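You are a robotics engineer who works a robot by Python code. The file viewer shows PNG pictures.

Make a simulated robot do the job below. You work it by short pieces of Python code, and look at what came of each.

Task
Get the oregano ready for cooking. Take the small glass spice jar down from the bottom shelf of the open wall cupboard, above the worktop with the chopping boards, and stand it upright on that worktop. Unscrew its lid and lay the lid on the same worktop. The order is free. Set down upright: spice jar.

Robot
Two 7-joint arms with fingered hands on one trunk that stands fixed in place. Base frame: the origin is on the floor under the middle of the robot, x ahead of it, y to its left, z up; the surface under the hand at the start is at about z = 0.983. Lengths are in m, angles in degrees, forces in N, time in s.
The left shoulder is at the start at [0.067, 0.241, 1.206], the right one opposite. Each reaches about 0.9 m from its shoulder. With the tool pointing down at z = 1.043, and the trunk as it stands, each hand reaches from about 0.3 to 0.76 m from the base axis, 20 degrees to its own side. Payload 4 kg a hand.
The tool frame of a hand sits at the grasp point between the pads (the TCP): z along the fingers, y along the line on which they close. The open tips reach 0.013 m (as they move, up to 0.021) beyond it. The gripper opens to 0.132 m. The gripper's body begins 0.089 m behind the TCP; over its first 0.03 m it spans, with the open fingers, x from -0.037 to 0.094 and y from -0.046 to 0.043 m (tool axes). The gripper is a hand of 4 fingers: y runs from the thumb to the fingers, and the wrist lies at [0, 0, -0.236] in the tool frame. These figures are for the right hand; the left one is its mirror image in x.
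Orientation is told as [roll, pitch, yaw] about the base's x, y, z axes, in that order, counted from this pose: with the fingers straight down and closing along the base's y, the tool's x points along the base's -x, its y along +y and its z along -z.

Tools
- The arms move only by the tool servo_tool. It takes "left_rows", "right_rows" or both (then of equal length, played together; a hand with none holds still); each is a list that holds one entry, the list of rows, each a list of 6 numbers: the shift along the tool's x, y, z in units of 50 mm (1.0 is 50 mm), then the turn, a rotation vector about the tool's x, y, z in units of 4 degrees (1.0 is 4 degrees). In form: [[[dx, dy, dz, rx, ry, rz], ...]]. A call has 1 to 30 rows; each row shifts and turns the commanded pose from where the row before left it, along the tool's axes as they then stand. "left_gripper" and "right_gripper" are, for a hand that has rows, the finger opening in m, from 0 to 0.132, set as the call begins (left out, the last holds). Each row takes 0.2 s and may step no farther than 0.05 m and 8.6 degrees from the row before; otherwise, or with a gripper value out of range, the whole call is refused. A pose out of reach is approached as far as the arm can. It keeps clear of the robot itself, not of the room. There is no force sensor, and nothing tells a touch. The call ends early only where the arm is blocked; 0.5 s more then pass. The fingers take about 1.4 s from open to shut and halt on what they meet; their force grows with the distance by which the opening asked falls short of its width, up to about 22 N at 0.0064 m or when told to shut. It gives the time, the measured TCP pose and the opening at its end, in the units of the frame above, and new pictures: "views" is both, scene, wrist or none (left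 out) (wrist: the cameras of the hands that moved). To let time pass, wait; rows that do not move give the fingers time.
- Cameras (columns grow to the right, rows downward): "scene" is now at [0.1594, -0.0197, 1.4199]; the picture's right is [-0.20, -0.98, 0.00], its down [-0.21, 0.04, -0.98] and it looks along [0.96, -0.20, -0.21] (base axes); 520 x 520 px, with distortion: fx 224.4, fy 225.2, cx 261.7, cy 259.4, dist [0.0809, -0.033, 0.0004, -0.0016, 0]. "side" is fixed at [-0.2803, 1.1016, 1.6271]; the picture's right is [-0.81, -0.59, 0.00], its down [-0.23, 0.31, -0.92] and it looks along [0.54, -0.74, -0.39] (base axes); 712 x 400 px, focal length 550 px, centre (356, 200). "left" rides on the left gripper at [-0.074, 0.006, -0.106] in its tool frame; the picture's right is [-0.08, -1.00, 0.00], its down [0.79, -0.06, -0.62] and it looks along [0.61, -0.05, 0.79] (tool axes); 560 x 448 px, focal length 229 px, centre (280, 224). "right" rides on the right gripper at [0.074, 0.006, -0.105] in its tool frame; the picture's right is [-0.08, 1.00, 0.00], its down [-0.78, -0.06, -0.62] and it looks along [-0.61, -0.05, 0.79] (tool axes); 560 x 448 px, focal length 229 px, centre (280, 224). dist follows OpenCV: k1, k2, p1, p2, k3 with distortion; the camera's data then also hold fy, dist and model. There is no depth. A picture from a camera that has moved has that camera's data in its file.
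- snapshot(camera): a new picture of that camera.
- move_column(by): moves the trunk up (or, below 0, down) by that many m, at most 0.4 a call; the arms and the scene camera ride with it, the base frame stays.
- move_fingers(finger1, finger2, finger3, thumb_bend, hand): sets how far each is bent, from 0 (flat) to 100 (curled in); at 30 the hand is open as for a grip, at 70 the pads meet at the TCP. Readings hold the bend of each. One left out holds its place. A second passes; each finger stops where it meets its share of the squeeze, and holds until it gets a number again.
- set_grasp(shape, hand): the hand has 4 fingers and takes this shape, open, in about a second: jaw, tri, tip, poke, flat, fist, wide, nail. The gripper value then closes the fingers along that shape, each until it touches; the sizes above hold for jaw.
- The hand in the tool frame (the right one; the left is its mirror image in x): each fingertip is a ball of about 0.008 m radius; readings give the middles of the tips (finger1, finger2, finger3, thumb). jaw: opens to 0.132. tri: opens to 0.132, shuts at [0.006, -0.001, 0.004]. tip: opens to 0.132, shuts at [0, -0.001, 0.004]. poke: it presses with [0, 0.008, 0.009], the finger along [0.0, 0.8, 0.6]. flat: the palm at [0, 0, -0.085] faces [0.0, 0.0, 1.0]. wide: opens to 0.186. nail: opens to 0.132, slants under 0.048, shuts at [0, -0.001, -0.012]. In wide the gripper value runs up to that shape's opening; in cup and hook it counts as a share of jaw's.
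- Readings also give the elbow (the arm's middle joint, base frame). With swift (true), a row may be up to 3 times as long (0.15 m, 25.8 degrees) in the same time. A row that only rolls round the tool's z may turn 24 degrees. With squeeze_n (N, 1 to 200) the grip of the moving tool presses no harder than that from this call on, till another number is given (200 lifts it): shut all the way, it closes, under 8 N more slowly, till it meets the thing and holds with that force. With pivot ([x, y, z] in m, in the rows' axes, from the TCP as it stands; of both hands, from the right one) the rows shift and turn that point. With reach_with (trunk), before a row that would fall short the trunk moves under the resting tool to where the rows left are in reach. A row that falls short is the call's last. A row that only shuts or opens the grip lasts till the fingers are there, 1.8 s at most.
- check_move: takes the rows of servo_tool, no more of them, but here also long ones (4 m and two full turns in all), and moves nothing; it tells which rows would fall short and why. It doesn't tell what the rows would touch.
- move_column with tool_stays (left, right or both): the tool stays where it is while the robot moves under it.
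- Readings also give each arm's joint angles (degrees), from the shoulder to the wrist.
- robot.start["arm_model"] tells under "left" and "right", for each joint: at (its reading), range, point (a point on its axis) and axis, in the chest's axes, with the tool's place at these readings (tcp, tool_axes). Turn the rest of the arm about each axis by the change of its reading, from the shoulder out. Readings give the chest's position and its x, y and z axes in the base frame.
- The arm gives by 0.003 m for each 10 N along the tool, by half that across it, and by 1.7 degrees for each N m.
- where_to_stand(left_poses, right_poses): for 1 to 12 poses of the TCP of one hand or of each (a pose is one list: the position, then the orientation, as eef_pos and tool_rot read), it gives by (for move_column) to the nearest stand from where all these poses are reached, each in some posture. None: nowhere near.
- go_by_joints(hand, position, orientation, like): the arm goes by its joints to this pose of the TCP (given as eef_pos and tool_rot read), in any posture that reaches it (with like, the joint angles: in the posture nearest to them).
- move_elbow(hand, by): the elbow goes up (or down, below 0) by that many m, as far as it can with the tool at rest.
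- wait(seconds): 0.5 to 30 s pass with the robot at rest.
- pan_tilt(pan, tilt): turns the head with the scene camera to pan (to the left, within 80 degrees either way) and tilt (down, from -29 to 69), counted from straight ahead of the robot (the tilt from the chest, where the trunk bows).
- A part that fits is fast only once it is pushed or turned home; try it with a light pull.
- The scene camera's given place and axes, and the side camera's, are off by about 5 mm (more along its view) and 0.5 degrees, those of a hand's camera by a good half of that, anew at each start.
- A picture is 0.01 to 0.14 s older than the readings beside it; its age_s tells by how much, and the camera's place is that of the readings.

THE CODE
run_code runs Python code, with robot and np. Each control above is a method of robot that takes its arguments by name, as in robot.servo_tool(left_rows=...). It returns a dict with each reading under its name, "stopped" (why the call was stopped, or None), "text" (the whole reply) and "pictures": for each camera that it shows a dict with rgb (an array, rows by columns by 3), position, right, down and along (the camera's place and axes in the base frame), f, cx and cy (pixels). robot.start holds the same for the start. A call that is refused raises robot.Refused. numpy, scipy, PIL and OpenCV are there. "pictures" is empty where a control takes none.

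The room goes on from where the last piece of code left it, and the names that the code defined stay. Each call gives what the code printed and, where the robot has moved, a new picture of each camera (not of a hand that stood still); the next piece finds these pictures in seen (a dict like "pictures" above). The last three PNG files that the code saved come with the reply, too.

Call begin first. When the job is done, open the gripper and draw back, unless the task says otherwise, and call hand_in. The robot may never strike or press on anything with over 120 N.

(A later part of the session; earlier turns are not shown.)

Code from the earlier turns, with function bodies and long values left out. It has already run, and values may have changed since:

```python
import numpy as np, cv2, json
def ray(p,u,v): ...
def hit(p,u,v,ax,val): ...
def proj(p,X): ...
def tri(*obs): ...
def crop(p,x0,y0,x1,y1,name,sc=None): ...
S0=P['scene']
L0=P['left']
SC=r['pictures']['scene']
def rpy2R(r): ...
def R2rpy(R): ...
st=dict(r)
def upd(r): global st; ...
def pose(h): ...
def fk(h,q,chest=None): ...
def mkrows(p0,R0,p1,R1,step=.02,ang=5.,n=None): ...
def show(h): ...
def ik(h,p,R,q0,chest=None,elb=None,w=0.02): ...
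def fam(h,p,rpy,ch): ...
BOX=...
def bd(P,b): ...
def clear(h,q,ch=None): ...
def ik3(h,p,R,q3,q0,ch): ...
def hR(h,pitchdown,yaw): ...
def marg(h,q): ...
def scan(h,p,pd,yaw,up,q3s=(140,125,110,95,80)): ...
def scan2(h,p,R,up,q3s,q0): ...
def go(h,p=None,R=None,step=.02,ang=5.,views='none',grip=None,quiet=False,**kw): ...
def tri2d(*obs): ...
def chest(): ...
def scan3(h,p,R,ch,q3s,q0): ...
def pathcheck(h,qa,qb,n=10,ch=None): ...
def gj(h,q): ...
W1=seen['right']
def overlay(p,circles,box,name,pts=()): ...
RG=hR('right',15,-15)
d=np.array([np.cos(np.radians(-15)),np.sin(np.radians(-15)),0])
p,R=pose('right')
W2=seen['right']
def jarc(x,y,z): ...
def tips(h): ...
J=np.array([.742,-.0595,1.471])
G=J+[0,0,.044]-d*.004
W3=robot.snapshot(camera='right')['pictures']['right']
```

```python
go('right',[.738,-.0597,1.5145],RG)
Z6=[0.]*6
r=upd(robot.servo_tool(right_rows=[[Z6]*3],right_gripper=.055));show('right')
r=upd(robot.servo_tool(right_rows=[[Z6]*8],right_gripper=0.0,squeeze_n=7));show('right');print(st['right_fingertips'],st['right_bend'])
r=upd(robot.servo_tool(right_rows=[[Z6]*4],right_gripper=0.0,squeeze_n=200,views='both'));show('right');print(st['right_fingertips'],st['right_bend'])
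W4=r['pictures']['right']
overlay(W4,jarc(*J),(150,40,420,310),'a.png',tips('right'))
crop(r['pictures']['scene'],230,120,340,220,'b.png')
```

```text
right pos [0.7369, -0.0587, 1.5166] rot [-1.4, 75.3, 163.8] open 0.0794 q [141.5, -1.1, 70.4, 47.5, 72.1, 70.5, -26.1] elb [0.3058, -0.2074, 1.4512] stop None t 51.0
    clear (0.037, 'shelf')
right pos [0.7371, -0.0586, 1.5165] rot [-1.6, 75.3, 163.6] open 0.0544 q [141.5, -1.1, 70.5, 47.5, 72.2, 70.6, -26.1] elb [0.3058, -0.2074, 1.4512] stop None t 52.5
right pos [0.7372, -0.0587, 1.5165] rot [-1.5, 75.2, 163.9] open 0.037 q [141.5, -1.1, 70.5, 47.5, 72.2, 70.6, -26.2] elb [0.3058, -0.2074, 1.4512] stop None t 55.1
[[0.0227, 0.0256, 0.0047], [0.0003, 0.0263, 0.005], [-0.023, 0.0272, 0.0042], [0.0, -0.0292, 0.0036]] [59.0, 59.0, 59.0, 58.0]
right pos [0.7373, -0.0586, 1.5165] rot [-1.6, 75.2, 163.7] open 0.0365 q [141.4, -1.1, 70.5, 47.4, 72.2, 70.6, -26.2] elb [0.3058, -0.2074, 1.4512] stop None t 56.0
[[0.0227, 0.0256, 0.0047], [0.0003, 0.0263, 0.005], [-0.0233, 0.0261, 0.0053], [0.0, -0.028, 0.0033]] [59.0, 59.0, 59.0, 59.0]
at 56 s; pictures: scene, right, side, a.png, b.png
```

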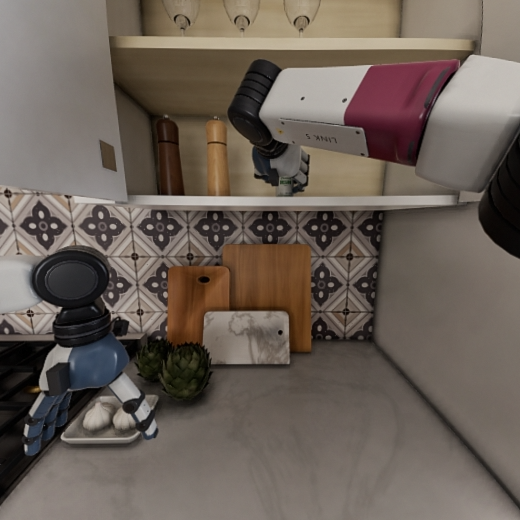

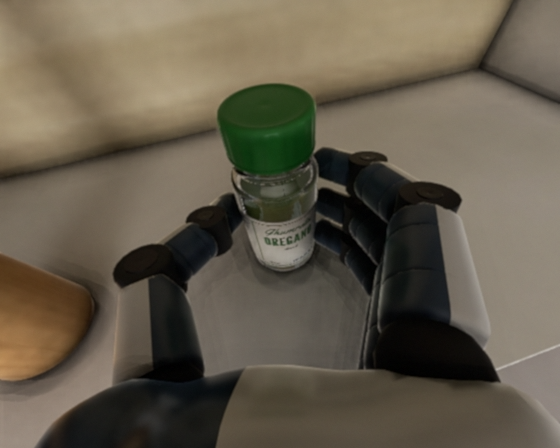

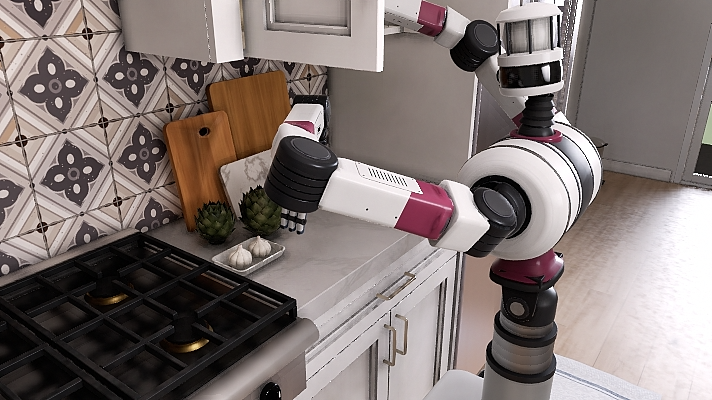

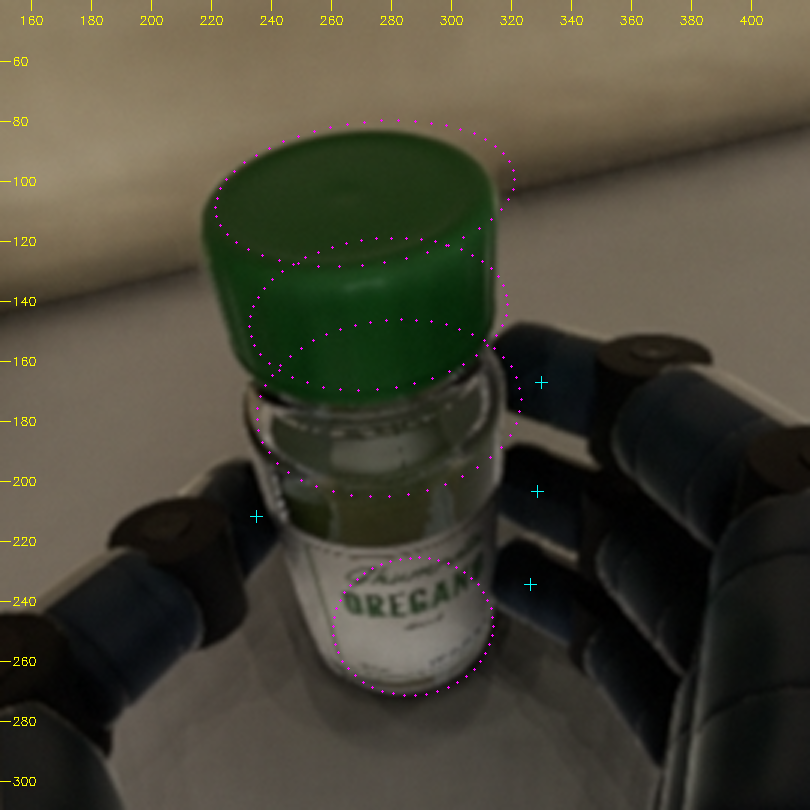

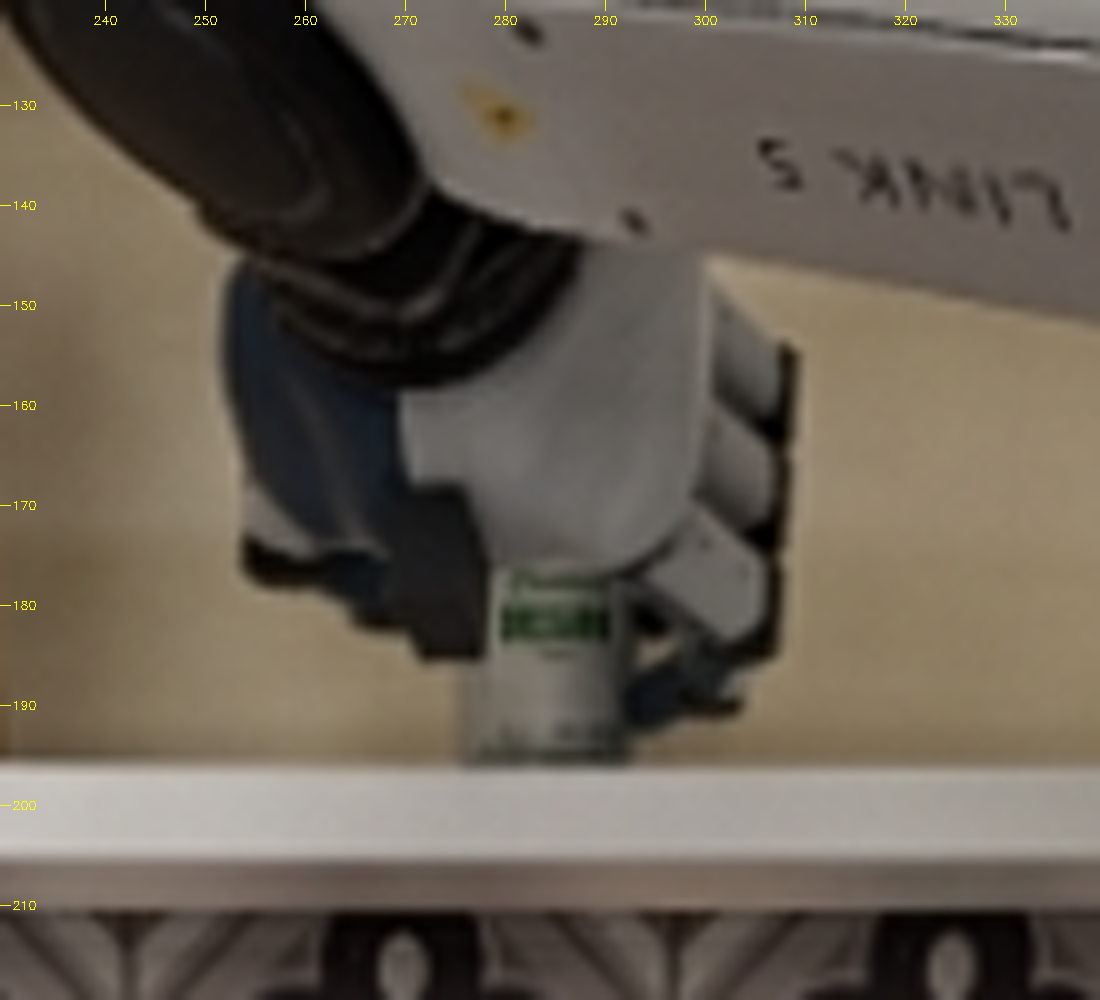

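```python
pG,RGm=pose('right'); print(pG)
go('right',pG+[0,0,.02],RG,step=.007)
print(st['right_fingertips'])
if st['right_opening']>.033:
    go('right',pG-d*.06+[0,0,.022],RG,step=.015)
```

```text
[ 0.737 -0.059  1.516]
right pos [0.7373, -0.0584, 1.5356] rot [0.4, 75.0, 165.4] open 0.0365 q [141.2, -4.3, 71.5, 39.1, 73.8, 70.7, -32.2] elb [0.307, -0.1864, 1.4497] stop None t 57.0
    clear (0.057, 'shelf')
[[0.0227, 0.0256, 0.0047], [0.0003, 0.0263, 0.005], [-0.0233, 0.0261, 0.0053], [0.0, -0.028, 0.0033]]
right pos [0.6794, -0.0431, 1.5385] rot [0.3, 75.2, 165.2] open 0.0365 q [147.8, 0.6, 72.2, 56.2, 74.3, 76.9, -22.9] elb [0.2776, -0.2189, 1.4766] stop None t 58.4
    clear (0.067, 'rdoor0')
at 58 s; pictures: scene, right, side
```

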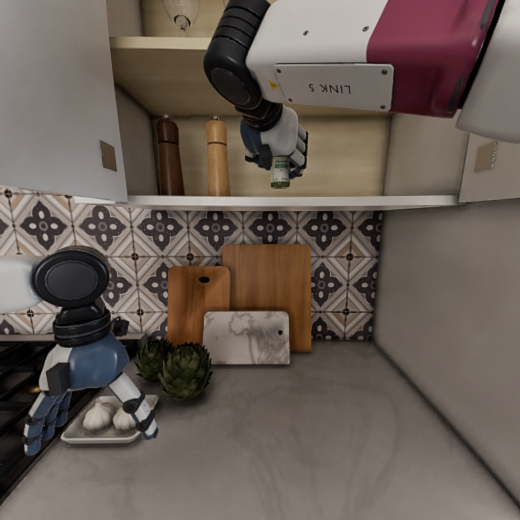

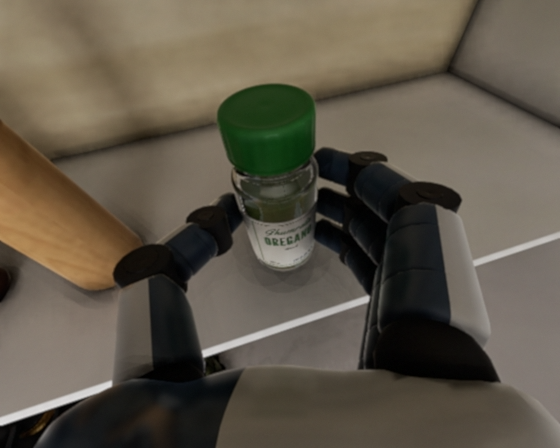

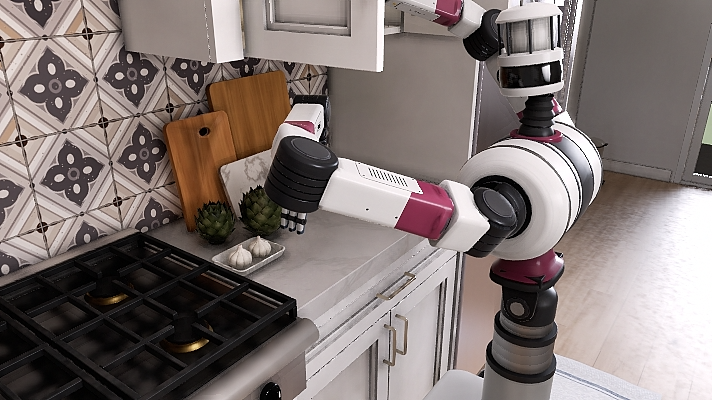

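```python
def steps(h,L,lim=.022,**kw):
    for p,R in L:
        r=go(h,p,R,**kw)
        if r['stopped'] or clear(h,st[h+'_joint angles'])[0]<lim: print('HALT');return False
    return True
steps('right',[([.63,-.02,1.538],RG),([.585,.005,1.538],RG),([.585,.01,1.47],RG),([.585,.015,1.40],RG),([.585,.02,1.34],hR('right',15,-10))],step=.018)
```

```text
right pos [0.63, -0.0208, 1.5379] rot [-1.0, 74.5, 164.1] open 0.0365 q [152.1, 1.1, 74.1, 63.8, 76.4, 82.0, -17.8] elb [0.2552, -0.2175, 1.4926] stop None t 59.7
    clear (0.065, 'rdoor0')
right pos [0.5842, 0.0033, 1.5382] rot [0.4, 75.3, 165.5] open 0.0365 q [155.9, 0.2, 75.8, 69.3, 78.1, 86.2, -13.5] elb [0.2346, -0.2132, 1.5093] stop None t 60.7
    clear (0.074, 'rdoor0')
right pos [0.5853, 0.0125, 1.4708] rot [1.1, 74.9, 165.6] open 0.0365 q [152.8, 1.6, 75.0, 80.9, 74.8, 87.6, -2.4] elb [0.2491, -0.2216, 1.4975] stop None t 61.8
    clear (0.063, 'rdoor0')
right pos [0.5858, 0.0155, 1.3987] rot [-1.2, 74.9, 163.9] open 0.0365 q [149.9, 2.4, 72.3, 91.9, 71.6, 87.3, 9.4] elb [0.2668, -0.2281, 1.4865] stop None t 63.1
    clear (0.056, 'rdoor0')
right pos [0.5859, 0.0191, 1.3396] rot [0.7, 75.2, 170.8] open 0.0364 q [147.0, 4.5, 69.9, 102.3, 65.9, 84.0, 17.1] elb [0.2811, -0.2395, 1.4788] stop None t 64.4
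    clear (0.042, 'rdoor0')
at 64 s; pictures: scene, right, side
```

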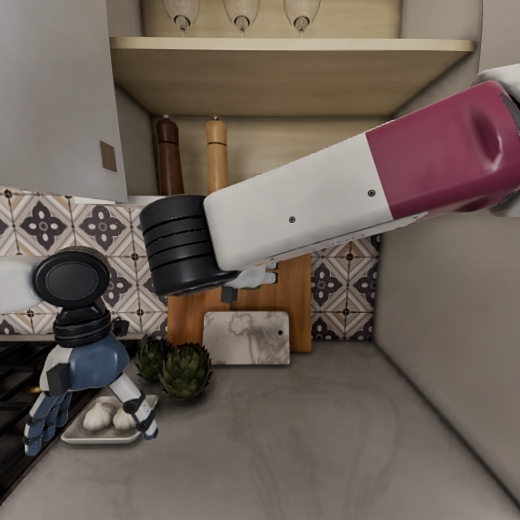

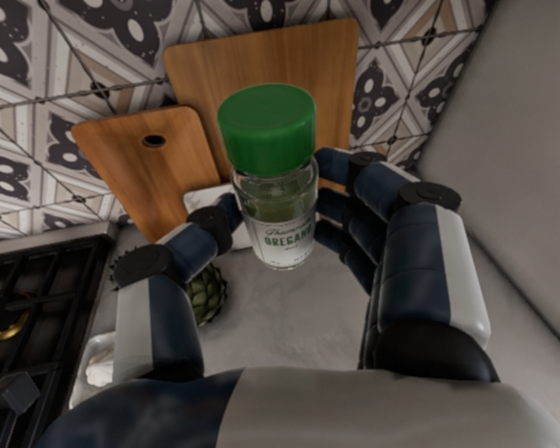

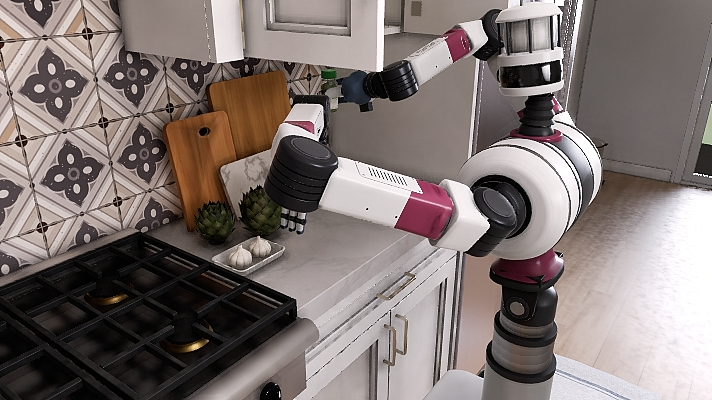

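```python
steps('right',[([.585,.02,1.28],hR('right',15,-8)),([.585,.02,1.22],hR('right',15,-5)),([.585,.02,1.16],hR('right',15,-2)),([.585,.02,1.11],hR('right',15,0)),([.585,.02,1.07],hR('right',15,3))],step=.018)
upd(robot.pan_tilt(pan=0,tilt=35))
```

```text
right pos [0.5835, 0.0206, 1.2785] rot [-0.1, 74.9, 172.0] open 0.0364 q [143.5, 3.8, 66.7, 108.8, 60.6, 83.9, 25.7] elb [0.2982, -0.2362, 1.4629] stop None t 65.5
    clear (0.044, 'rdoor0')
right pos [0.5856, 0.0214, 1.2219] rot [0.0, 75.0, 174.7] open 0.0364 q [139.2, 2.9, 62.6, 113.6, 53.5, 83.4, 33.0] elb [0.3181, -0.2308, 1.4417] stop None t 66.7
    clear (0.051, 'rdoor0')
right pos [0.5843, 0.0193, 1.1584] rot [-0.1, 75.0, 178.1] open 0.0364 q [133.7, 1.6, 57.4, 117.6, 44.5, 83.6, 40.4] elb [0.3407, -0.2231, 1.4168] stop None t 68.0
    clear (0.068, 'rdoor0')
right pos [0.585, 0.0211, 1.1113] rot [-0.1, 75.1, -179.9] open 0.0364 q [128.7, -0.3, 53.2, 118.4, 38.0, 84.4, 45.1] elb [0.364, -0.2171, 1.3867] stop None t 69.0
    clear (0.092, 'rdoor1')
right pos [0.583, 0.02, 1.0708] rot [0.1, 75.0, -177.4] open 0.0364 q [124.4, -1.6, 49.2, 118.6, 31.7, 84.8, 48.7] elb [0.3712, -0.2096, 1.3634] stop None t 69.9
    clear (0.081, 'top')
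at 71 s; pictures: scene, right, side
```

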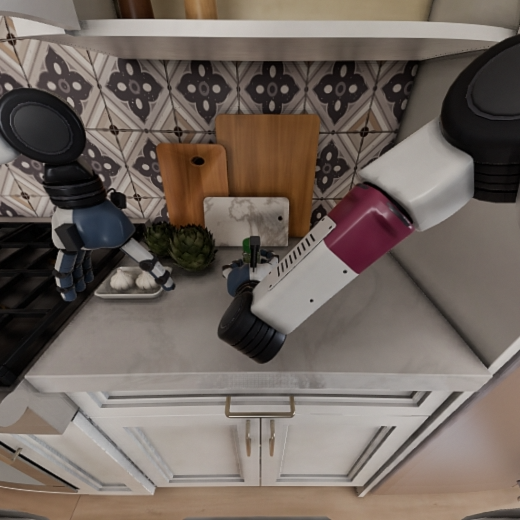

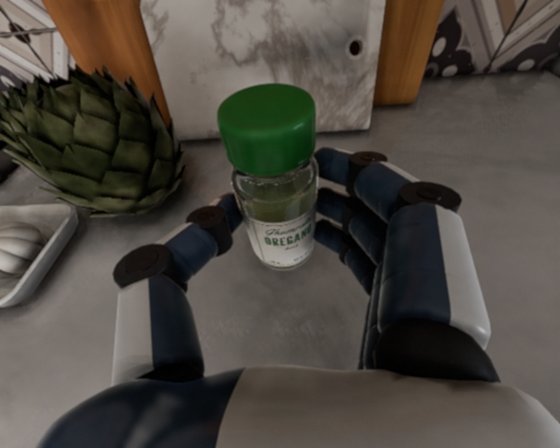

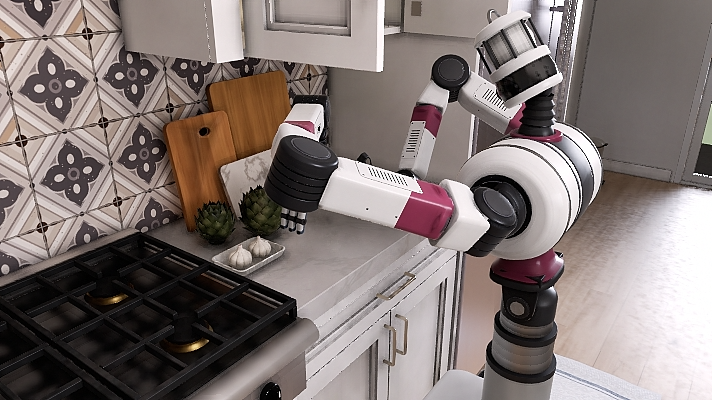

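```python
W5=seen['right'];S5=seen['scene']
print(tri((W5,370,129),(S5,288.5,246.5),(SC,295,461.5)), tri((W5,417,102),(SC,319.5,443.5),(S0,262,338)))
RH=hR('right',15,8)
go('right',[.585,.02,1.04],RH,step=.01)
```

```text
(array([ 0.782, -0.086,  0.998]), [0.0018117347750739583, 0.003228189286247118, 0.0022323845132351445]) (array([ 0.837, -0.161,  1.003]), [0.0010092874039970372, 0.0015287047405640626, 0.0023258029249610176])
right pos [0.5885, 0.0183, 1.0419] rot [0.2, 74.9, -171.7] open 0.0364 q [121.3, -0.7, 44.5, 119.2, 22.6, 82.1, 51.1] elb [0.3816, -0.214, 1.3464] stop None t 72.4
    clear (0.05, 'top')
at 72 s; pictures: scene, right, side
```

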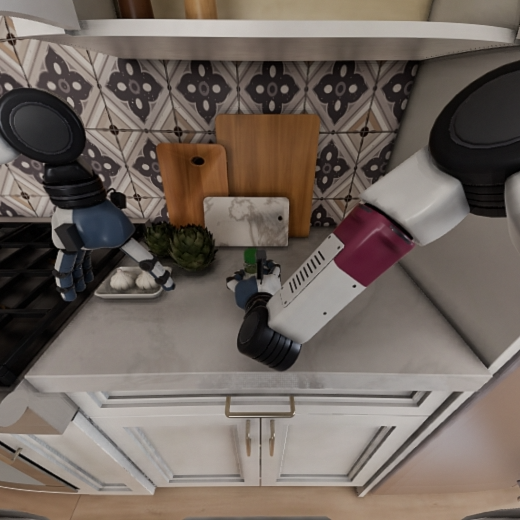

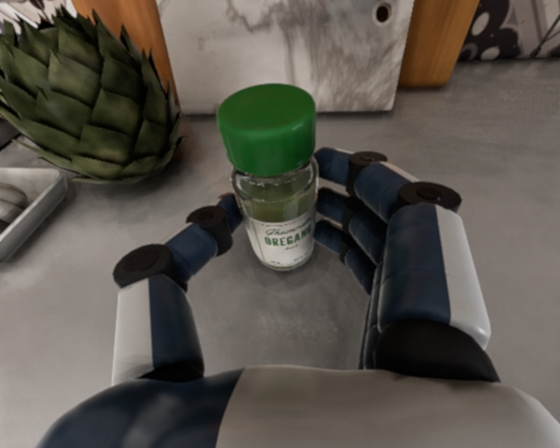

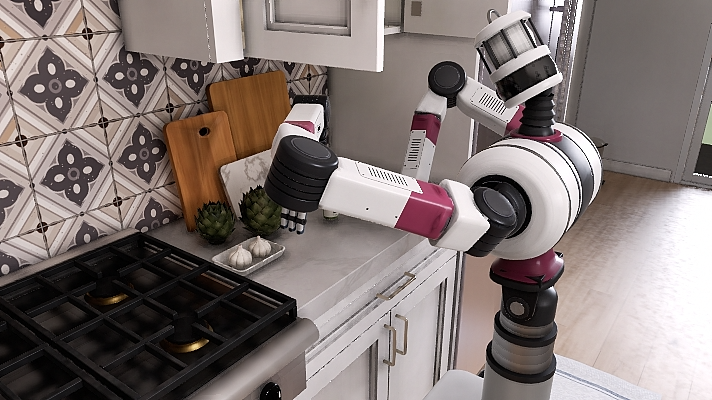

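```python
W6=seen['right'];S6=seen['scene'];sd6=seen['side']
crop(sd6,270,160,370,240,'a.png');crop(W6,330,0,470,130,'b.png');crop(S6,260,200,330,260,'c.png')
for z in (.983,.99,1.0):
    print(z,hit(W6,350,112,2,z),hit(W5,340,132,2,z),hit(S6,280,246.3,2,z),hit(SC,280,462,2,z), 'front',hit(S6,200,374,2,z),hit(L0,320,159,2,z))
```

```text
0.983 [ 0.808 -0.043  0.983] [ 0.806 -0.053  0.983] [ 0.802 -0.063  0.983] [ 0.802 -0.048  0.983] front [0.373 0.109 0.983] [0.385 0.011 0.983]
0.99 [ 0.794 -0.041  0.99 ] [ 0.794 -0.051  0.99 ] [ 0.791 -0.061  0.99 ] [ 0.792 -0.047  0.99 ] front [0.369 0.107 0.99 ] [0.388 0.013 0.99 ]
1.0 [ 0.775 -0.038  1.   ] [ 0.778 -0.048  1.   ] [ 0.775 -0.06   1.   ] [ 0.778 -0.046  1.   ] front [0.364 0.104 1.   ] [0.392 0.015 1.   ]
at 72 s; pictures: a.png, b.png, c.png
```

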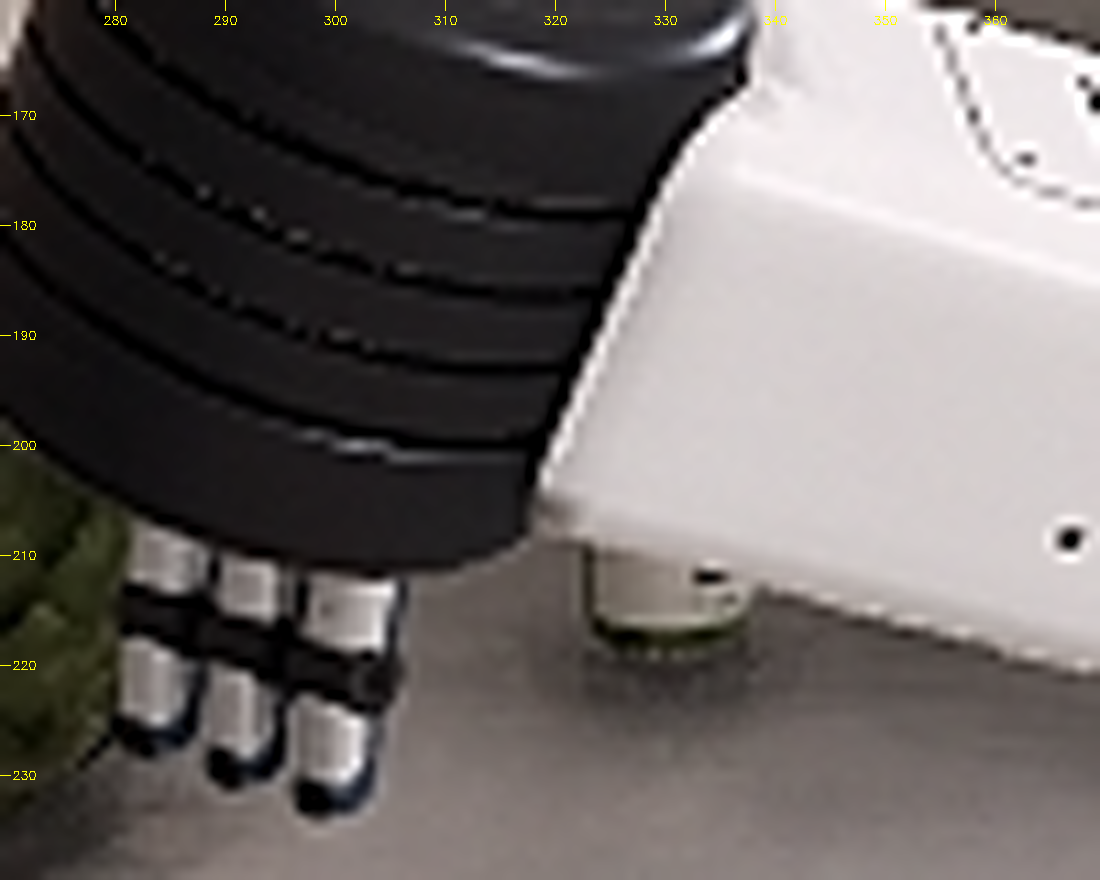

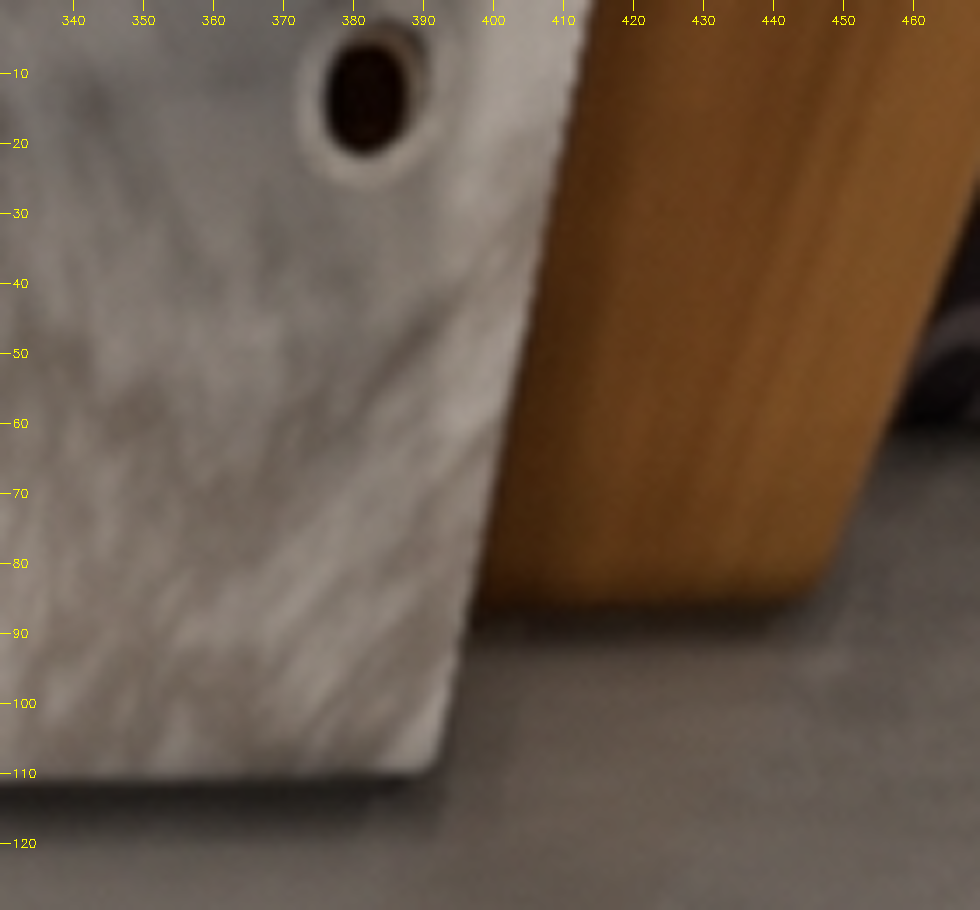

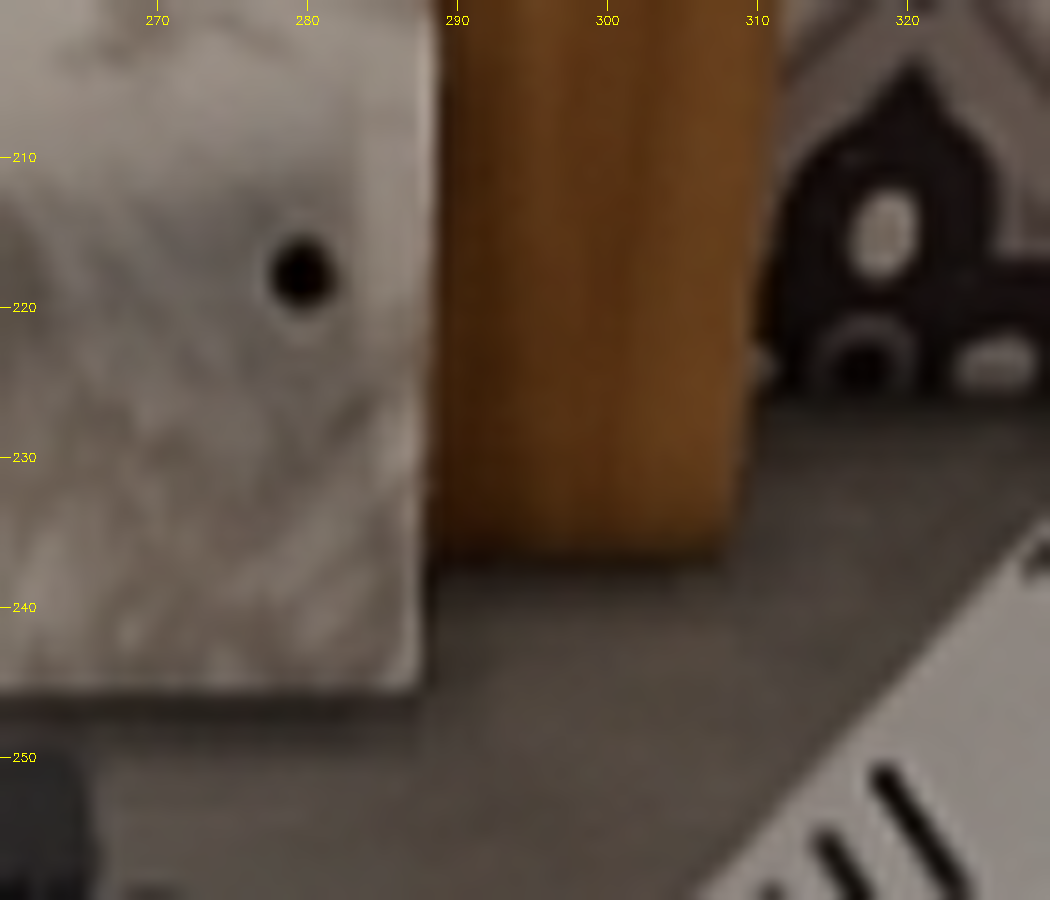

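```python
def rel(h,dp,n=1,views='none',rv=(0,0,0),**kw):
    p,R=pose(h)
    row=[float(x) for x in list(R.T@np.array(dp)/.05/n)+list(np.array(rv)/4/n)]
    return upd(robot.servo_tool(**{h+'_rows':[[row]*n]},views=views,**kw))
def shift(a,b,box,m=12):
    x0,y0,x1,y1=box
    A=cv2.cvtColor(a,cv2.COLOR_RGB2GRAY).astype(np.float32);B=cv2.cvtColor(b,cv2.COLOR_RGB2GRAY).astype(np.float32)
    M=cv2.matchTemplate(B[y0-m:y1+m,x0-m:x1+m],A[y0:y1,x0:x1],cv2.TM_CCOEFF_NORMED)
    j,i=np.unravel_index(M.argmax(),M.shape)
    def sub(a,b,c): return 0.5*(a-c)/(a-2*b+c)
    if 0<i<2*m and 0<j<2*m: return round(float(i-m+sub(*M[j,i-1:i+2])),2),round(float(j-m+sub(*M[j-1:j+2,i])),2)
    return i-m,j-m
prev=W6['rgb']
for i in range(6):
    r=rel('right',[0,0,-.0025],views='wrist');im=r['pictures']['right']['rgb']
    sj=shift(W6['rgb'],im,(255,215,310,265));sb=shift(prev,im,(340,70,440,125));prev=im
    print(st['right_eef_pos'],st['right_tool_rot'],st['right_opening'],'jar',sj,'bg',sb,r['stopped'])
    if np.hypot(*sj)>.7 or abs(sb[1])<.7: break
crop(robot.snapshot(camera='side')['pictures']['side'],270,160,370,240,'a.png')
```

```text
[0.5884, 0.0186, 1.038] [0.2, 74.9, -171.7] 0.0364 jar (0.04, -0.02) bg (0.58, -2.26) None
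[0.5874, 0.019, 1.0347] [0.2, 74.9, -171.7] 0.0364 jar (0.02, -0.07) bg (0.85, -2.68) None
[0.5872, 0.0186, 1.0327] [0.2, 74.9, -171.7] 0.0364 jar (0.03, -0.1) bg (0.73, -2.09) None
[0.5878, 0.0174, 1.0303] [0.3, 75.0, -171.8] 0.0364 jar (-0.07, -0.21) bg (-0.33, -1.68) None
[0.5878, 0.0177, 1.03] [0.3, 75.1, -171.9] 0.0364 jar (0.02, -0.66) bg (0.09, 0.03) None
at 75 s; pictures: scene, right, side, a.png
```

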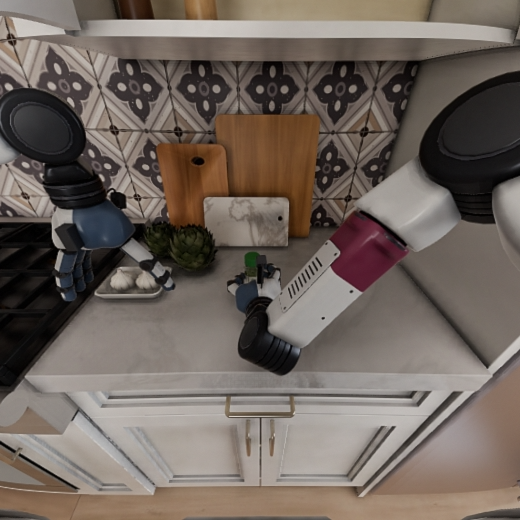

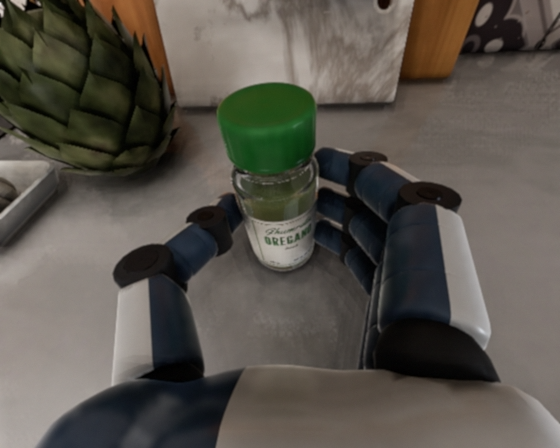

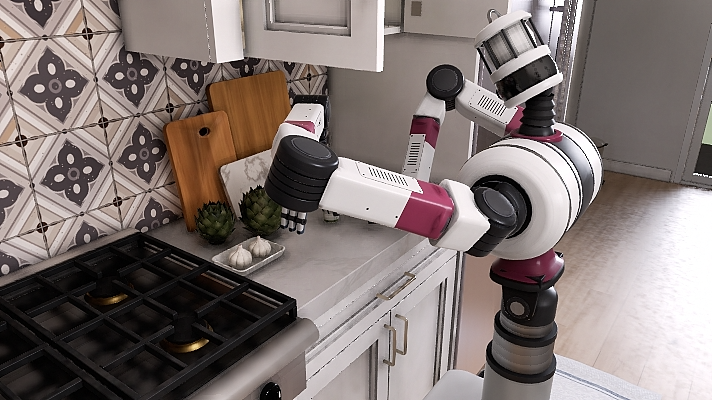

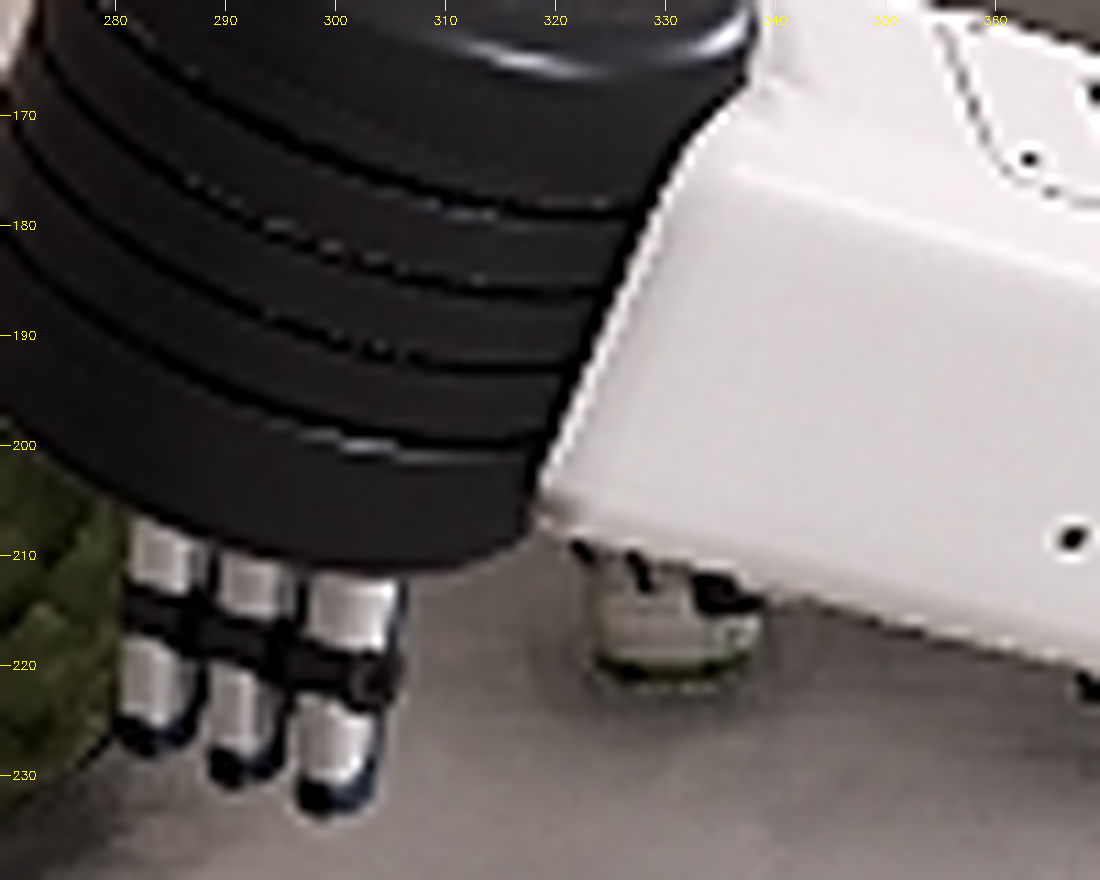

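```python
rel('right',[0,0,.0012]);show('right')
def Ry(yaw): return rpy2R([0,0,yaw])
scan3('left',[.592,.02,1.13],Ry(0),chest(),(60,70,80,90),st['left_joint angles'])
scan3('left',[.592,.02,1.085],Ry(0),chest(),(60,70,80,90),st['left_joint angles'])
go('left',[.50,.2,1.125],Ry(-40),grip=.065,ang=8)
go('left',[.53,.17,1.125],Ry(-120),ang=8)
go('left',[.55,.15,1.13],Ry(-200),ang=8)
print(st['text'])
```

```text
right pos [0.5878, 0.0178, 1.03] rot [0.3, 75.1, -171.9] open 0.0364 q [119.8, -1.2, 43.7, 118.6, 21.5, 82.8, 51.8] elb [0.3841, -0.2114, 1.3372] stop None t 75.2
left [0.592, 0.02, 1.13] [0. 0. 0.]
     [127.   5.  60.  65. -49. -84. 138.] 0.0 elb [0.365 0.242 1.382] marg (28, 2) (0.005, 'ldoor')
     [122.   7.  70.  65. -58. -89. 142.] 0.0 elb [0.377 0.254 1.358] marg (26, 6) (0.023, 'ldoor')
     [116.   9.  80.  65. -67. -94. 145.] 0.0 elb [0.387 0.262 1.333] marg (21, 6) (0.047, 'shelf')
     [111.   9.  90.  65. -76. -99. 147.] 0.0 elb [0.396 0.264 1.307] marg (16, 6) (0.046, 'shelf')
left [0.592, 0.02, 1.085] [0. 0. 0.]
     [123.   6.  60.  69. -53. -79. 141.] 0.0 elb [0.375 0.249 1.362] marg (29, 2) (0.022, 'ldoor')
     [118.   9.  70.  69. -62. -85. 145.] 0.0 elb [0.386 0.262 1.336] marg (27, 7) (0.045, 'ldoor')
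     [112.  10.  80.  69. -71. -90. 147.] 0.0 elb [0.395 0.27  1.309] marg (25, 6) (0.071, 'ldoor')
     [106.  11.  90.  69. -80. -96. 149.] 0.0 elb [0.403 0.272 1.28 ] marg (19, 6) (0.089, 'shelf')
left pos [0.4996, 0.2002, 1.1227] rot [0.0, 0.5, -39.8] open 0.0727 q [120.9, 42.7, 78.9, 102.1, -68.8, -93.9, 108.3] elb [0.3086, 0.4536, 1.3275] stop None t 76.7
    clear (0.056, 'ldoor')
left pos [0.5308, 0.1702, 1.126] rot [0.0, 0.0, -120.2] open 0.0644 q [119.3, 36.4, 84.3, 94.2, -69.8, -97.3, 28.1] elb [0.3434, 0.4199, 1.3115] stop None t 79.4
    clear (0.059, 'ldoor')
left pos [0.5496, 0.1514, 1.1291] rot [0.1, 0.1, 160.1] open 0.0644 q [115.3, 32.1, 87.8, 88.5, -72.5, -99.0, -52.3] elb [0.358, 0.3983, 1.3069] stop None t 81.8
    clear (0.062, 'ldoor')
time: 81.8
left_eef_pos: [0.5496, 0.1514, 1.1291]
left_tool_rot: [0.1, 0.1, 160.1]
left_opening: 0.0644
left_shape: jaw
left_bend: [51.0, 51.0, 51.0, 50.0]
left_fingertips: [[-0.0233, 0.0394, 0.0051], [-0.0002, 0.0399, 0.0051], [0.0228, 0.0407, 0.0055], [-0.0002, -0.0419, 0.0039]]
left_joint angles: [115.3, 32.1, 87.8, 88.5, -72.5, -99.0, -52.3]
left_elbow: [0.358, 0.3983, 1.3069]
right_eef_pos: [0.5889, 0.018, 1.029]
right_tool_rot: [0.3, 75.1, -171.9]
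right_opening: 0.0364
right_shape: jaw
right_bend: [59.0, 59.0, 59.0, 59.0]
right_fingertips: [[0.0227, 0.0256, 0.0047], [0.0003, 0.0263, 0.005], [-0.0233, 0.0261, 0.0053], [-0.0004, -0.0284, 0.0031]]
right_joint angles: [121.9, -1.1, 44.2, 119.6, 22.5, 82.7, 51.7]
right_elbow: [0.3854, -0.2161, 1.3338]
left joints allow a turn about the tool's z of: [120.0, -280.0]
trunk travel left (down, up): [-0.206, 0.145]
chest position: [0.0499, 0.0004, 1.1996]
chest axes: [[0.9969, 0.0, -0.0785], [0.0, 1.0, 0.0], [0.0785, 0.0, 0.9969]]
head pan, tilt: [-0.1, 35.0]
at 82 s; pictures: scene, left, side
```

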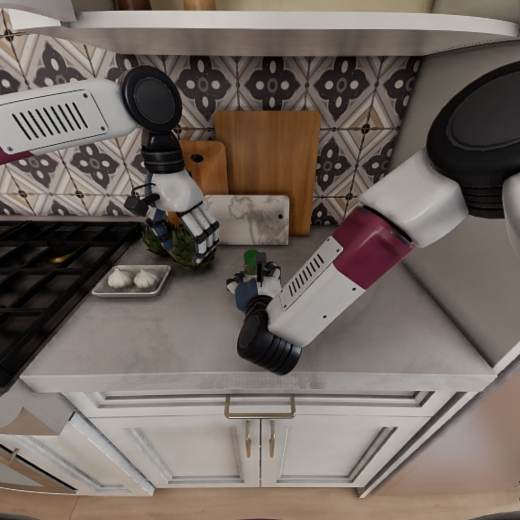

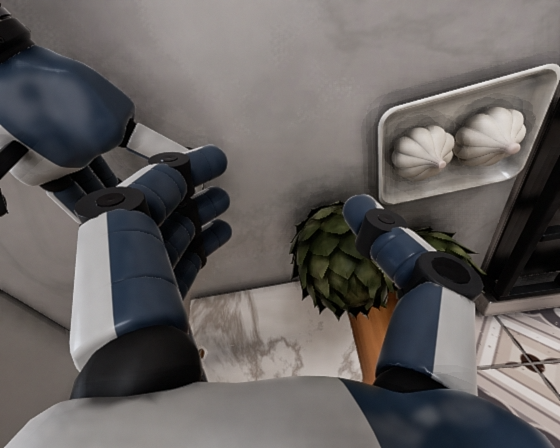

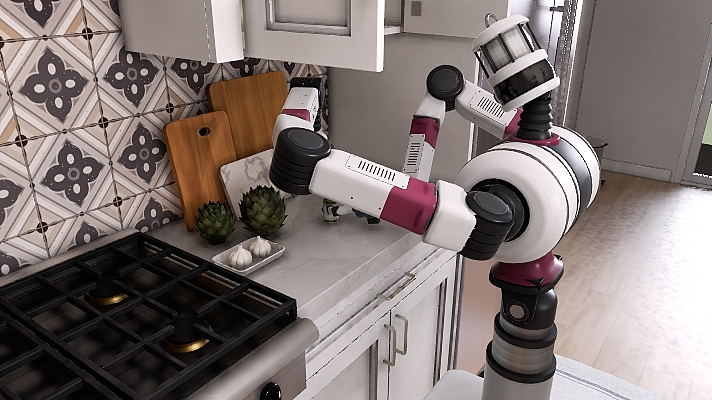

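```python
pR,RR=pose('right');dd=np.array([RR[0,2],RR[1,2],0]);dd/=np.linalg.norm(dd)
JA=pR+dd*.004-RR[:,1]*.001;JA[2]=.985;print(JA)
go('left',[JA[0],JA[1],1.13],Ry(-200),step=.015)
L1=robot.snapshot(camera='left')['pictures']['left'];W7=robot.snapshot(camera='right')['pictures']['right']
def jarc(x,y,z): return [([x,y,z],.0195),([x,y,z+.085],.0182),([x,y,z+.103],.0182)]
overlay(L1,jarc(*JA),(150,60,420,330),'a.png',tips('left'))
overlay(W7,jarc(*JA),(130,0,430,300),'b.png',tips('left'))
```

```text
[0.593 0.02  0.985]
left pos [0.5928, 0.0188, 1.1315] rot [0.0, 0.2, 160.2] open 0.0644 q [110.6, 8.3, 88.0, 63.4, -75.0, -98.0, -54.0] elb [0.3937, 0.2612, 1.3155] stop None t 84.4
    clear (0.044, 'shelf')
at 84 s; pictures: scene, left, side, a.png, b.png
```

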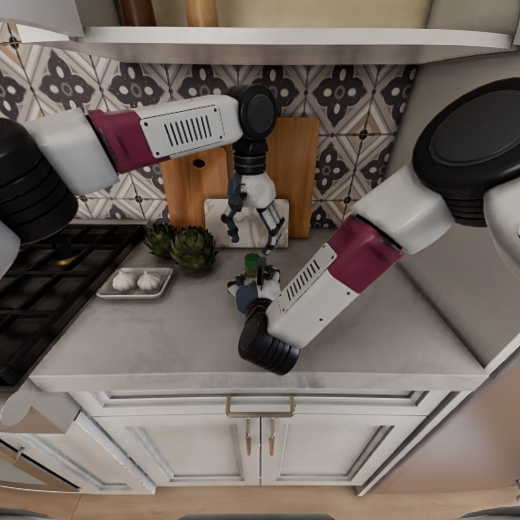

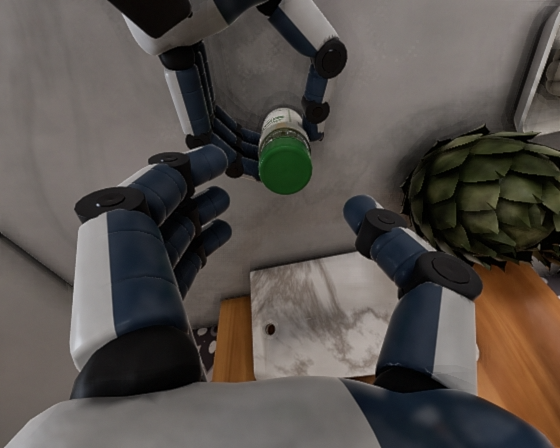

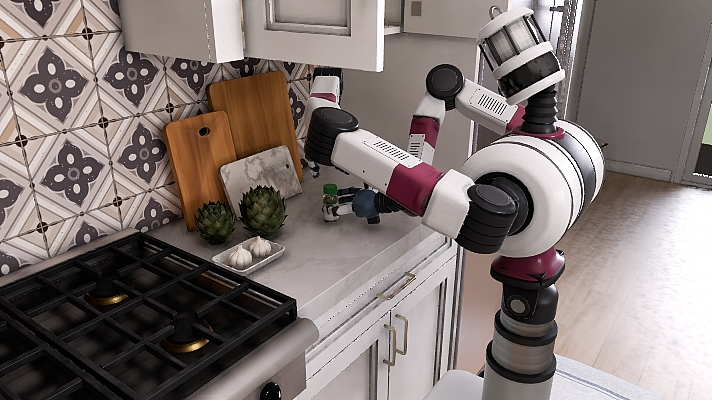

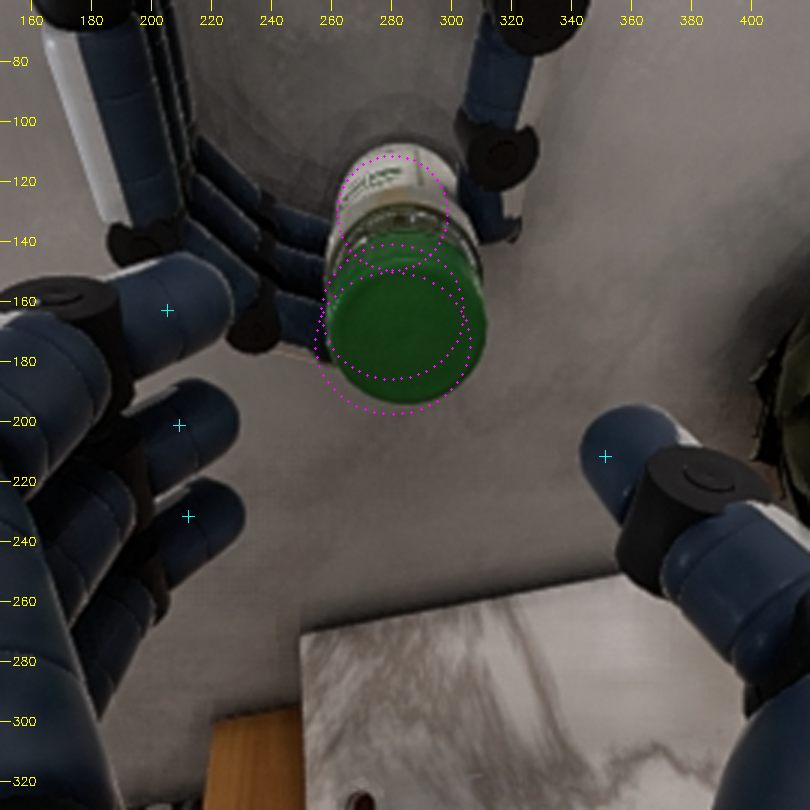

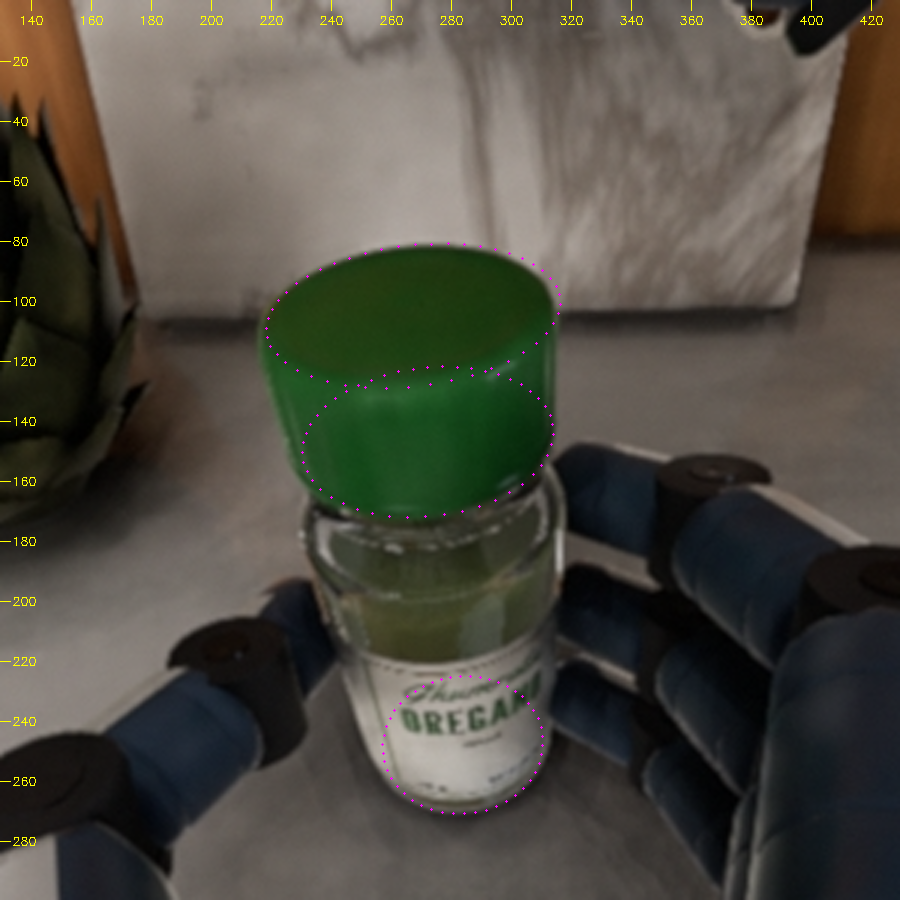

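```python
CA=np.array([.5915,.0200])
go('left',[CA[0],CA[1],1.10],Ry(-200),step=.008,grip=.058)
go('left',[CA[0],CA[1],1.085],Ry(-200),step=.005)
show('right')
def look(n=''):
    global Lw,Rw
    Lw=robot.snapshot(camera='left')['pictures']['left'];Rw=robot.snapshot(camera='right')['pictures']['right']
    overlay(Lw,jarc(CA[0],CA[1],.985)[2:],(150,60,420,330),'a.png',tips('left'))
    overlay(Rw,jarc(*JA)[1:],(110,0,440,300),'b.png',tips('left'))
    crop(robot.snapshot(camera='side')['pictures']['side'],280,130,400,240,'c.png')
look()
```

```text
left pos [0.5919, 0.0195, 1.0998] rot [0.0, 0.1, 160.2] open 0.0571 q [108.7, 9.6, 87.2, 66.7, -76.3, -95.6, -52.5] elb [0.4014, 0.2696, 1.2945] stop None t 85.6
    clear (0.075, 'shelf')
left pos [0.5911, 0.02, 1.0854] rot [0.1, -0.3, 159.7] open 0.0575 q [107.6, 9.8, 86.3, 67.3, -76.5, -94.3, -52.7] elb [0.4006, 0.2689, 1.2899] stop None t 86.6
    clear (0.088, 'ldoor')
right pos [0.5887, 0.0181, 1.029] rot [0.3, 75.1, -171.9] open 0.0363 q [119.3, -1.5, 43.3, 118.2, 21.3, 82.6, 52.1] elb [0.3851, -0.2131, 1.34] stop None t 86.6
at 87 s; pictures: scene, left, side, a.png, b.png, c.png
```

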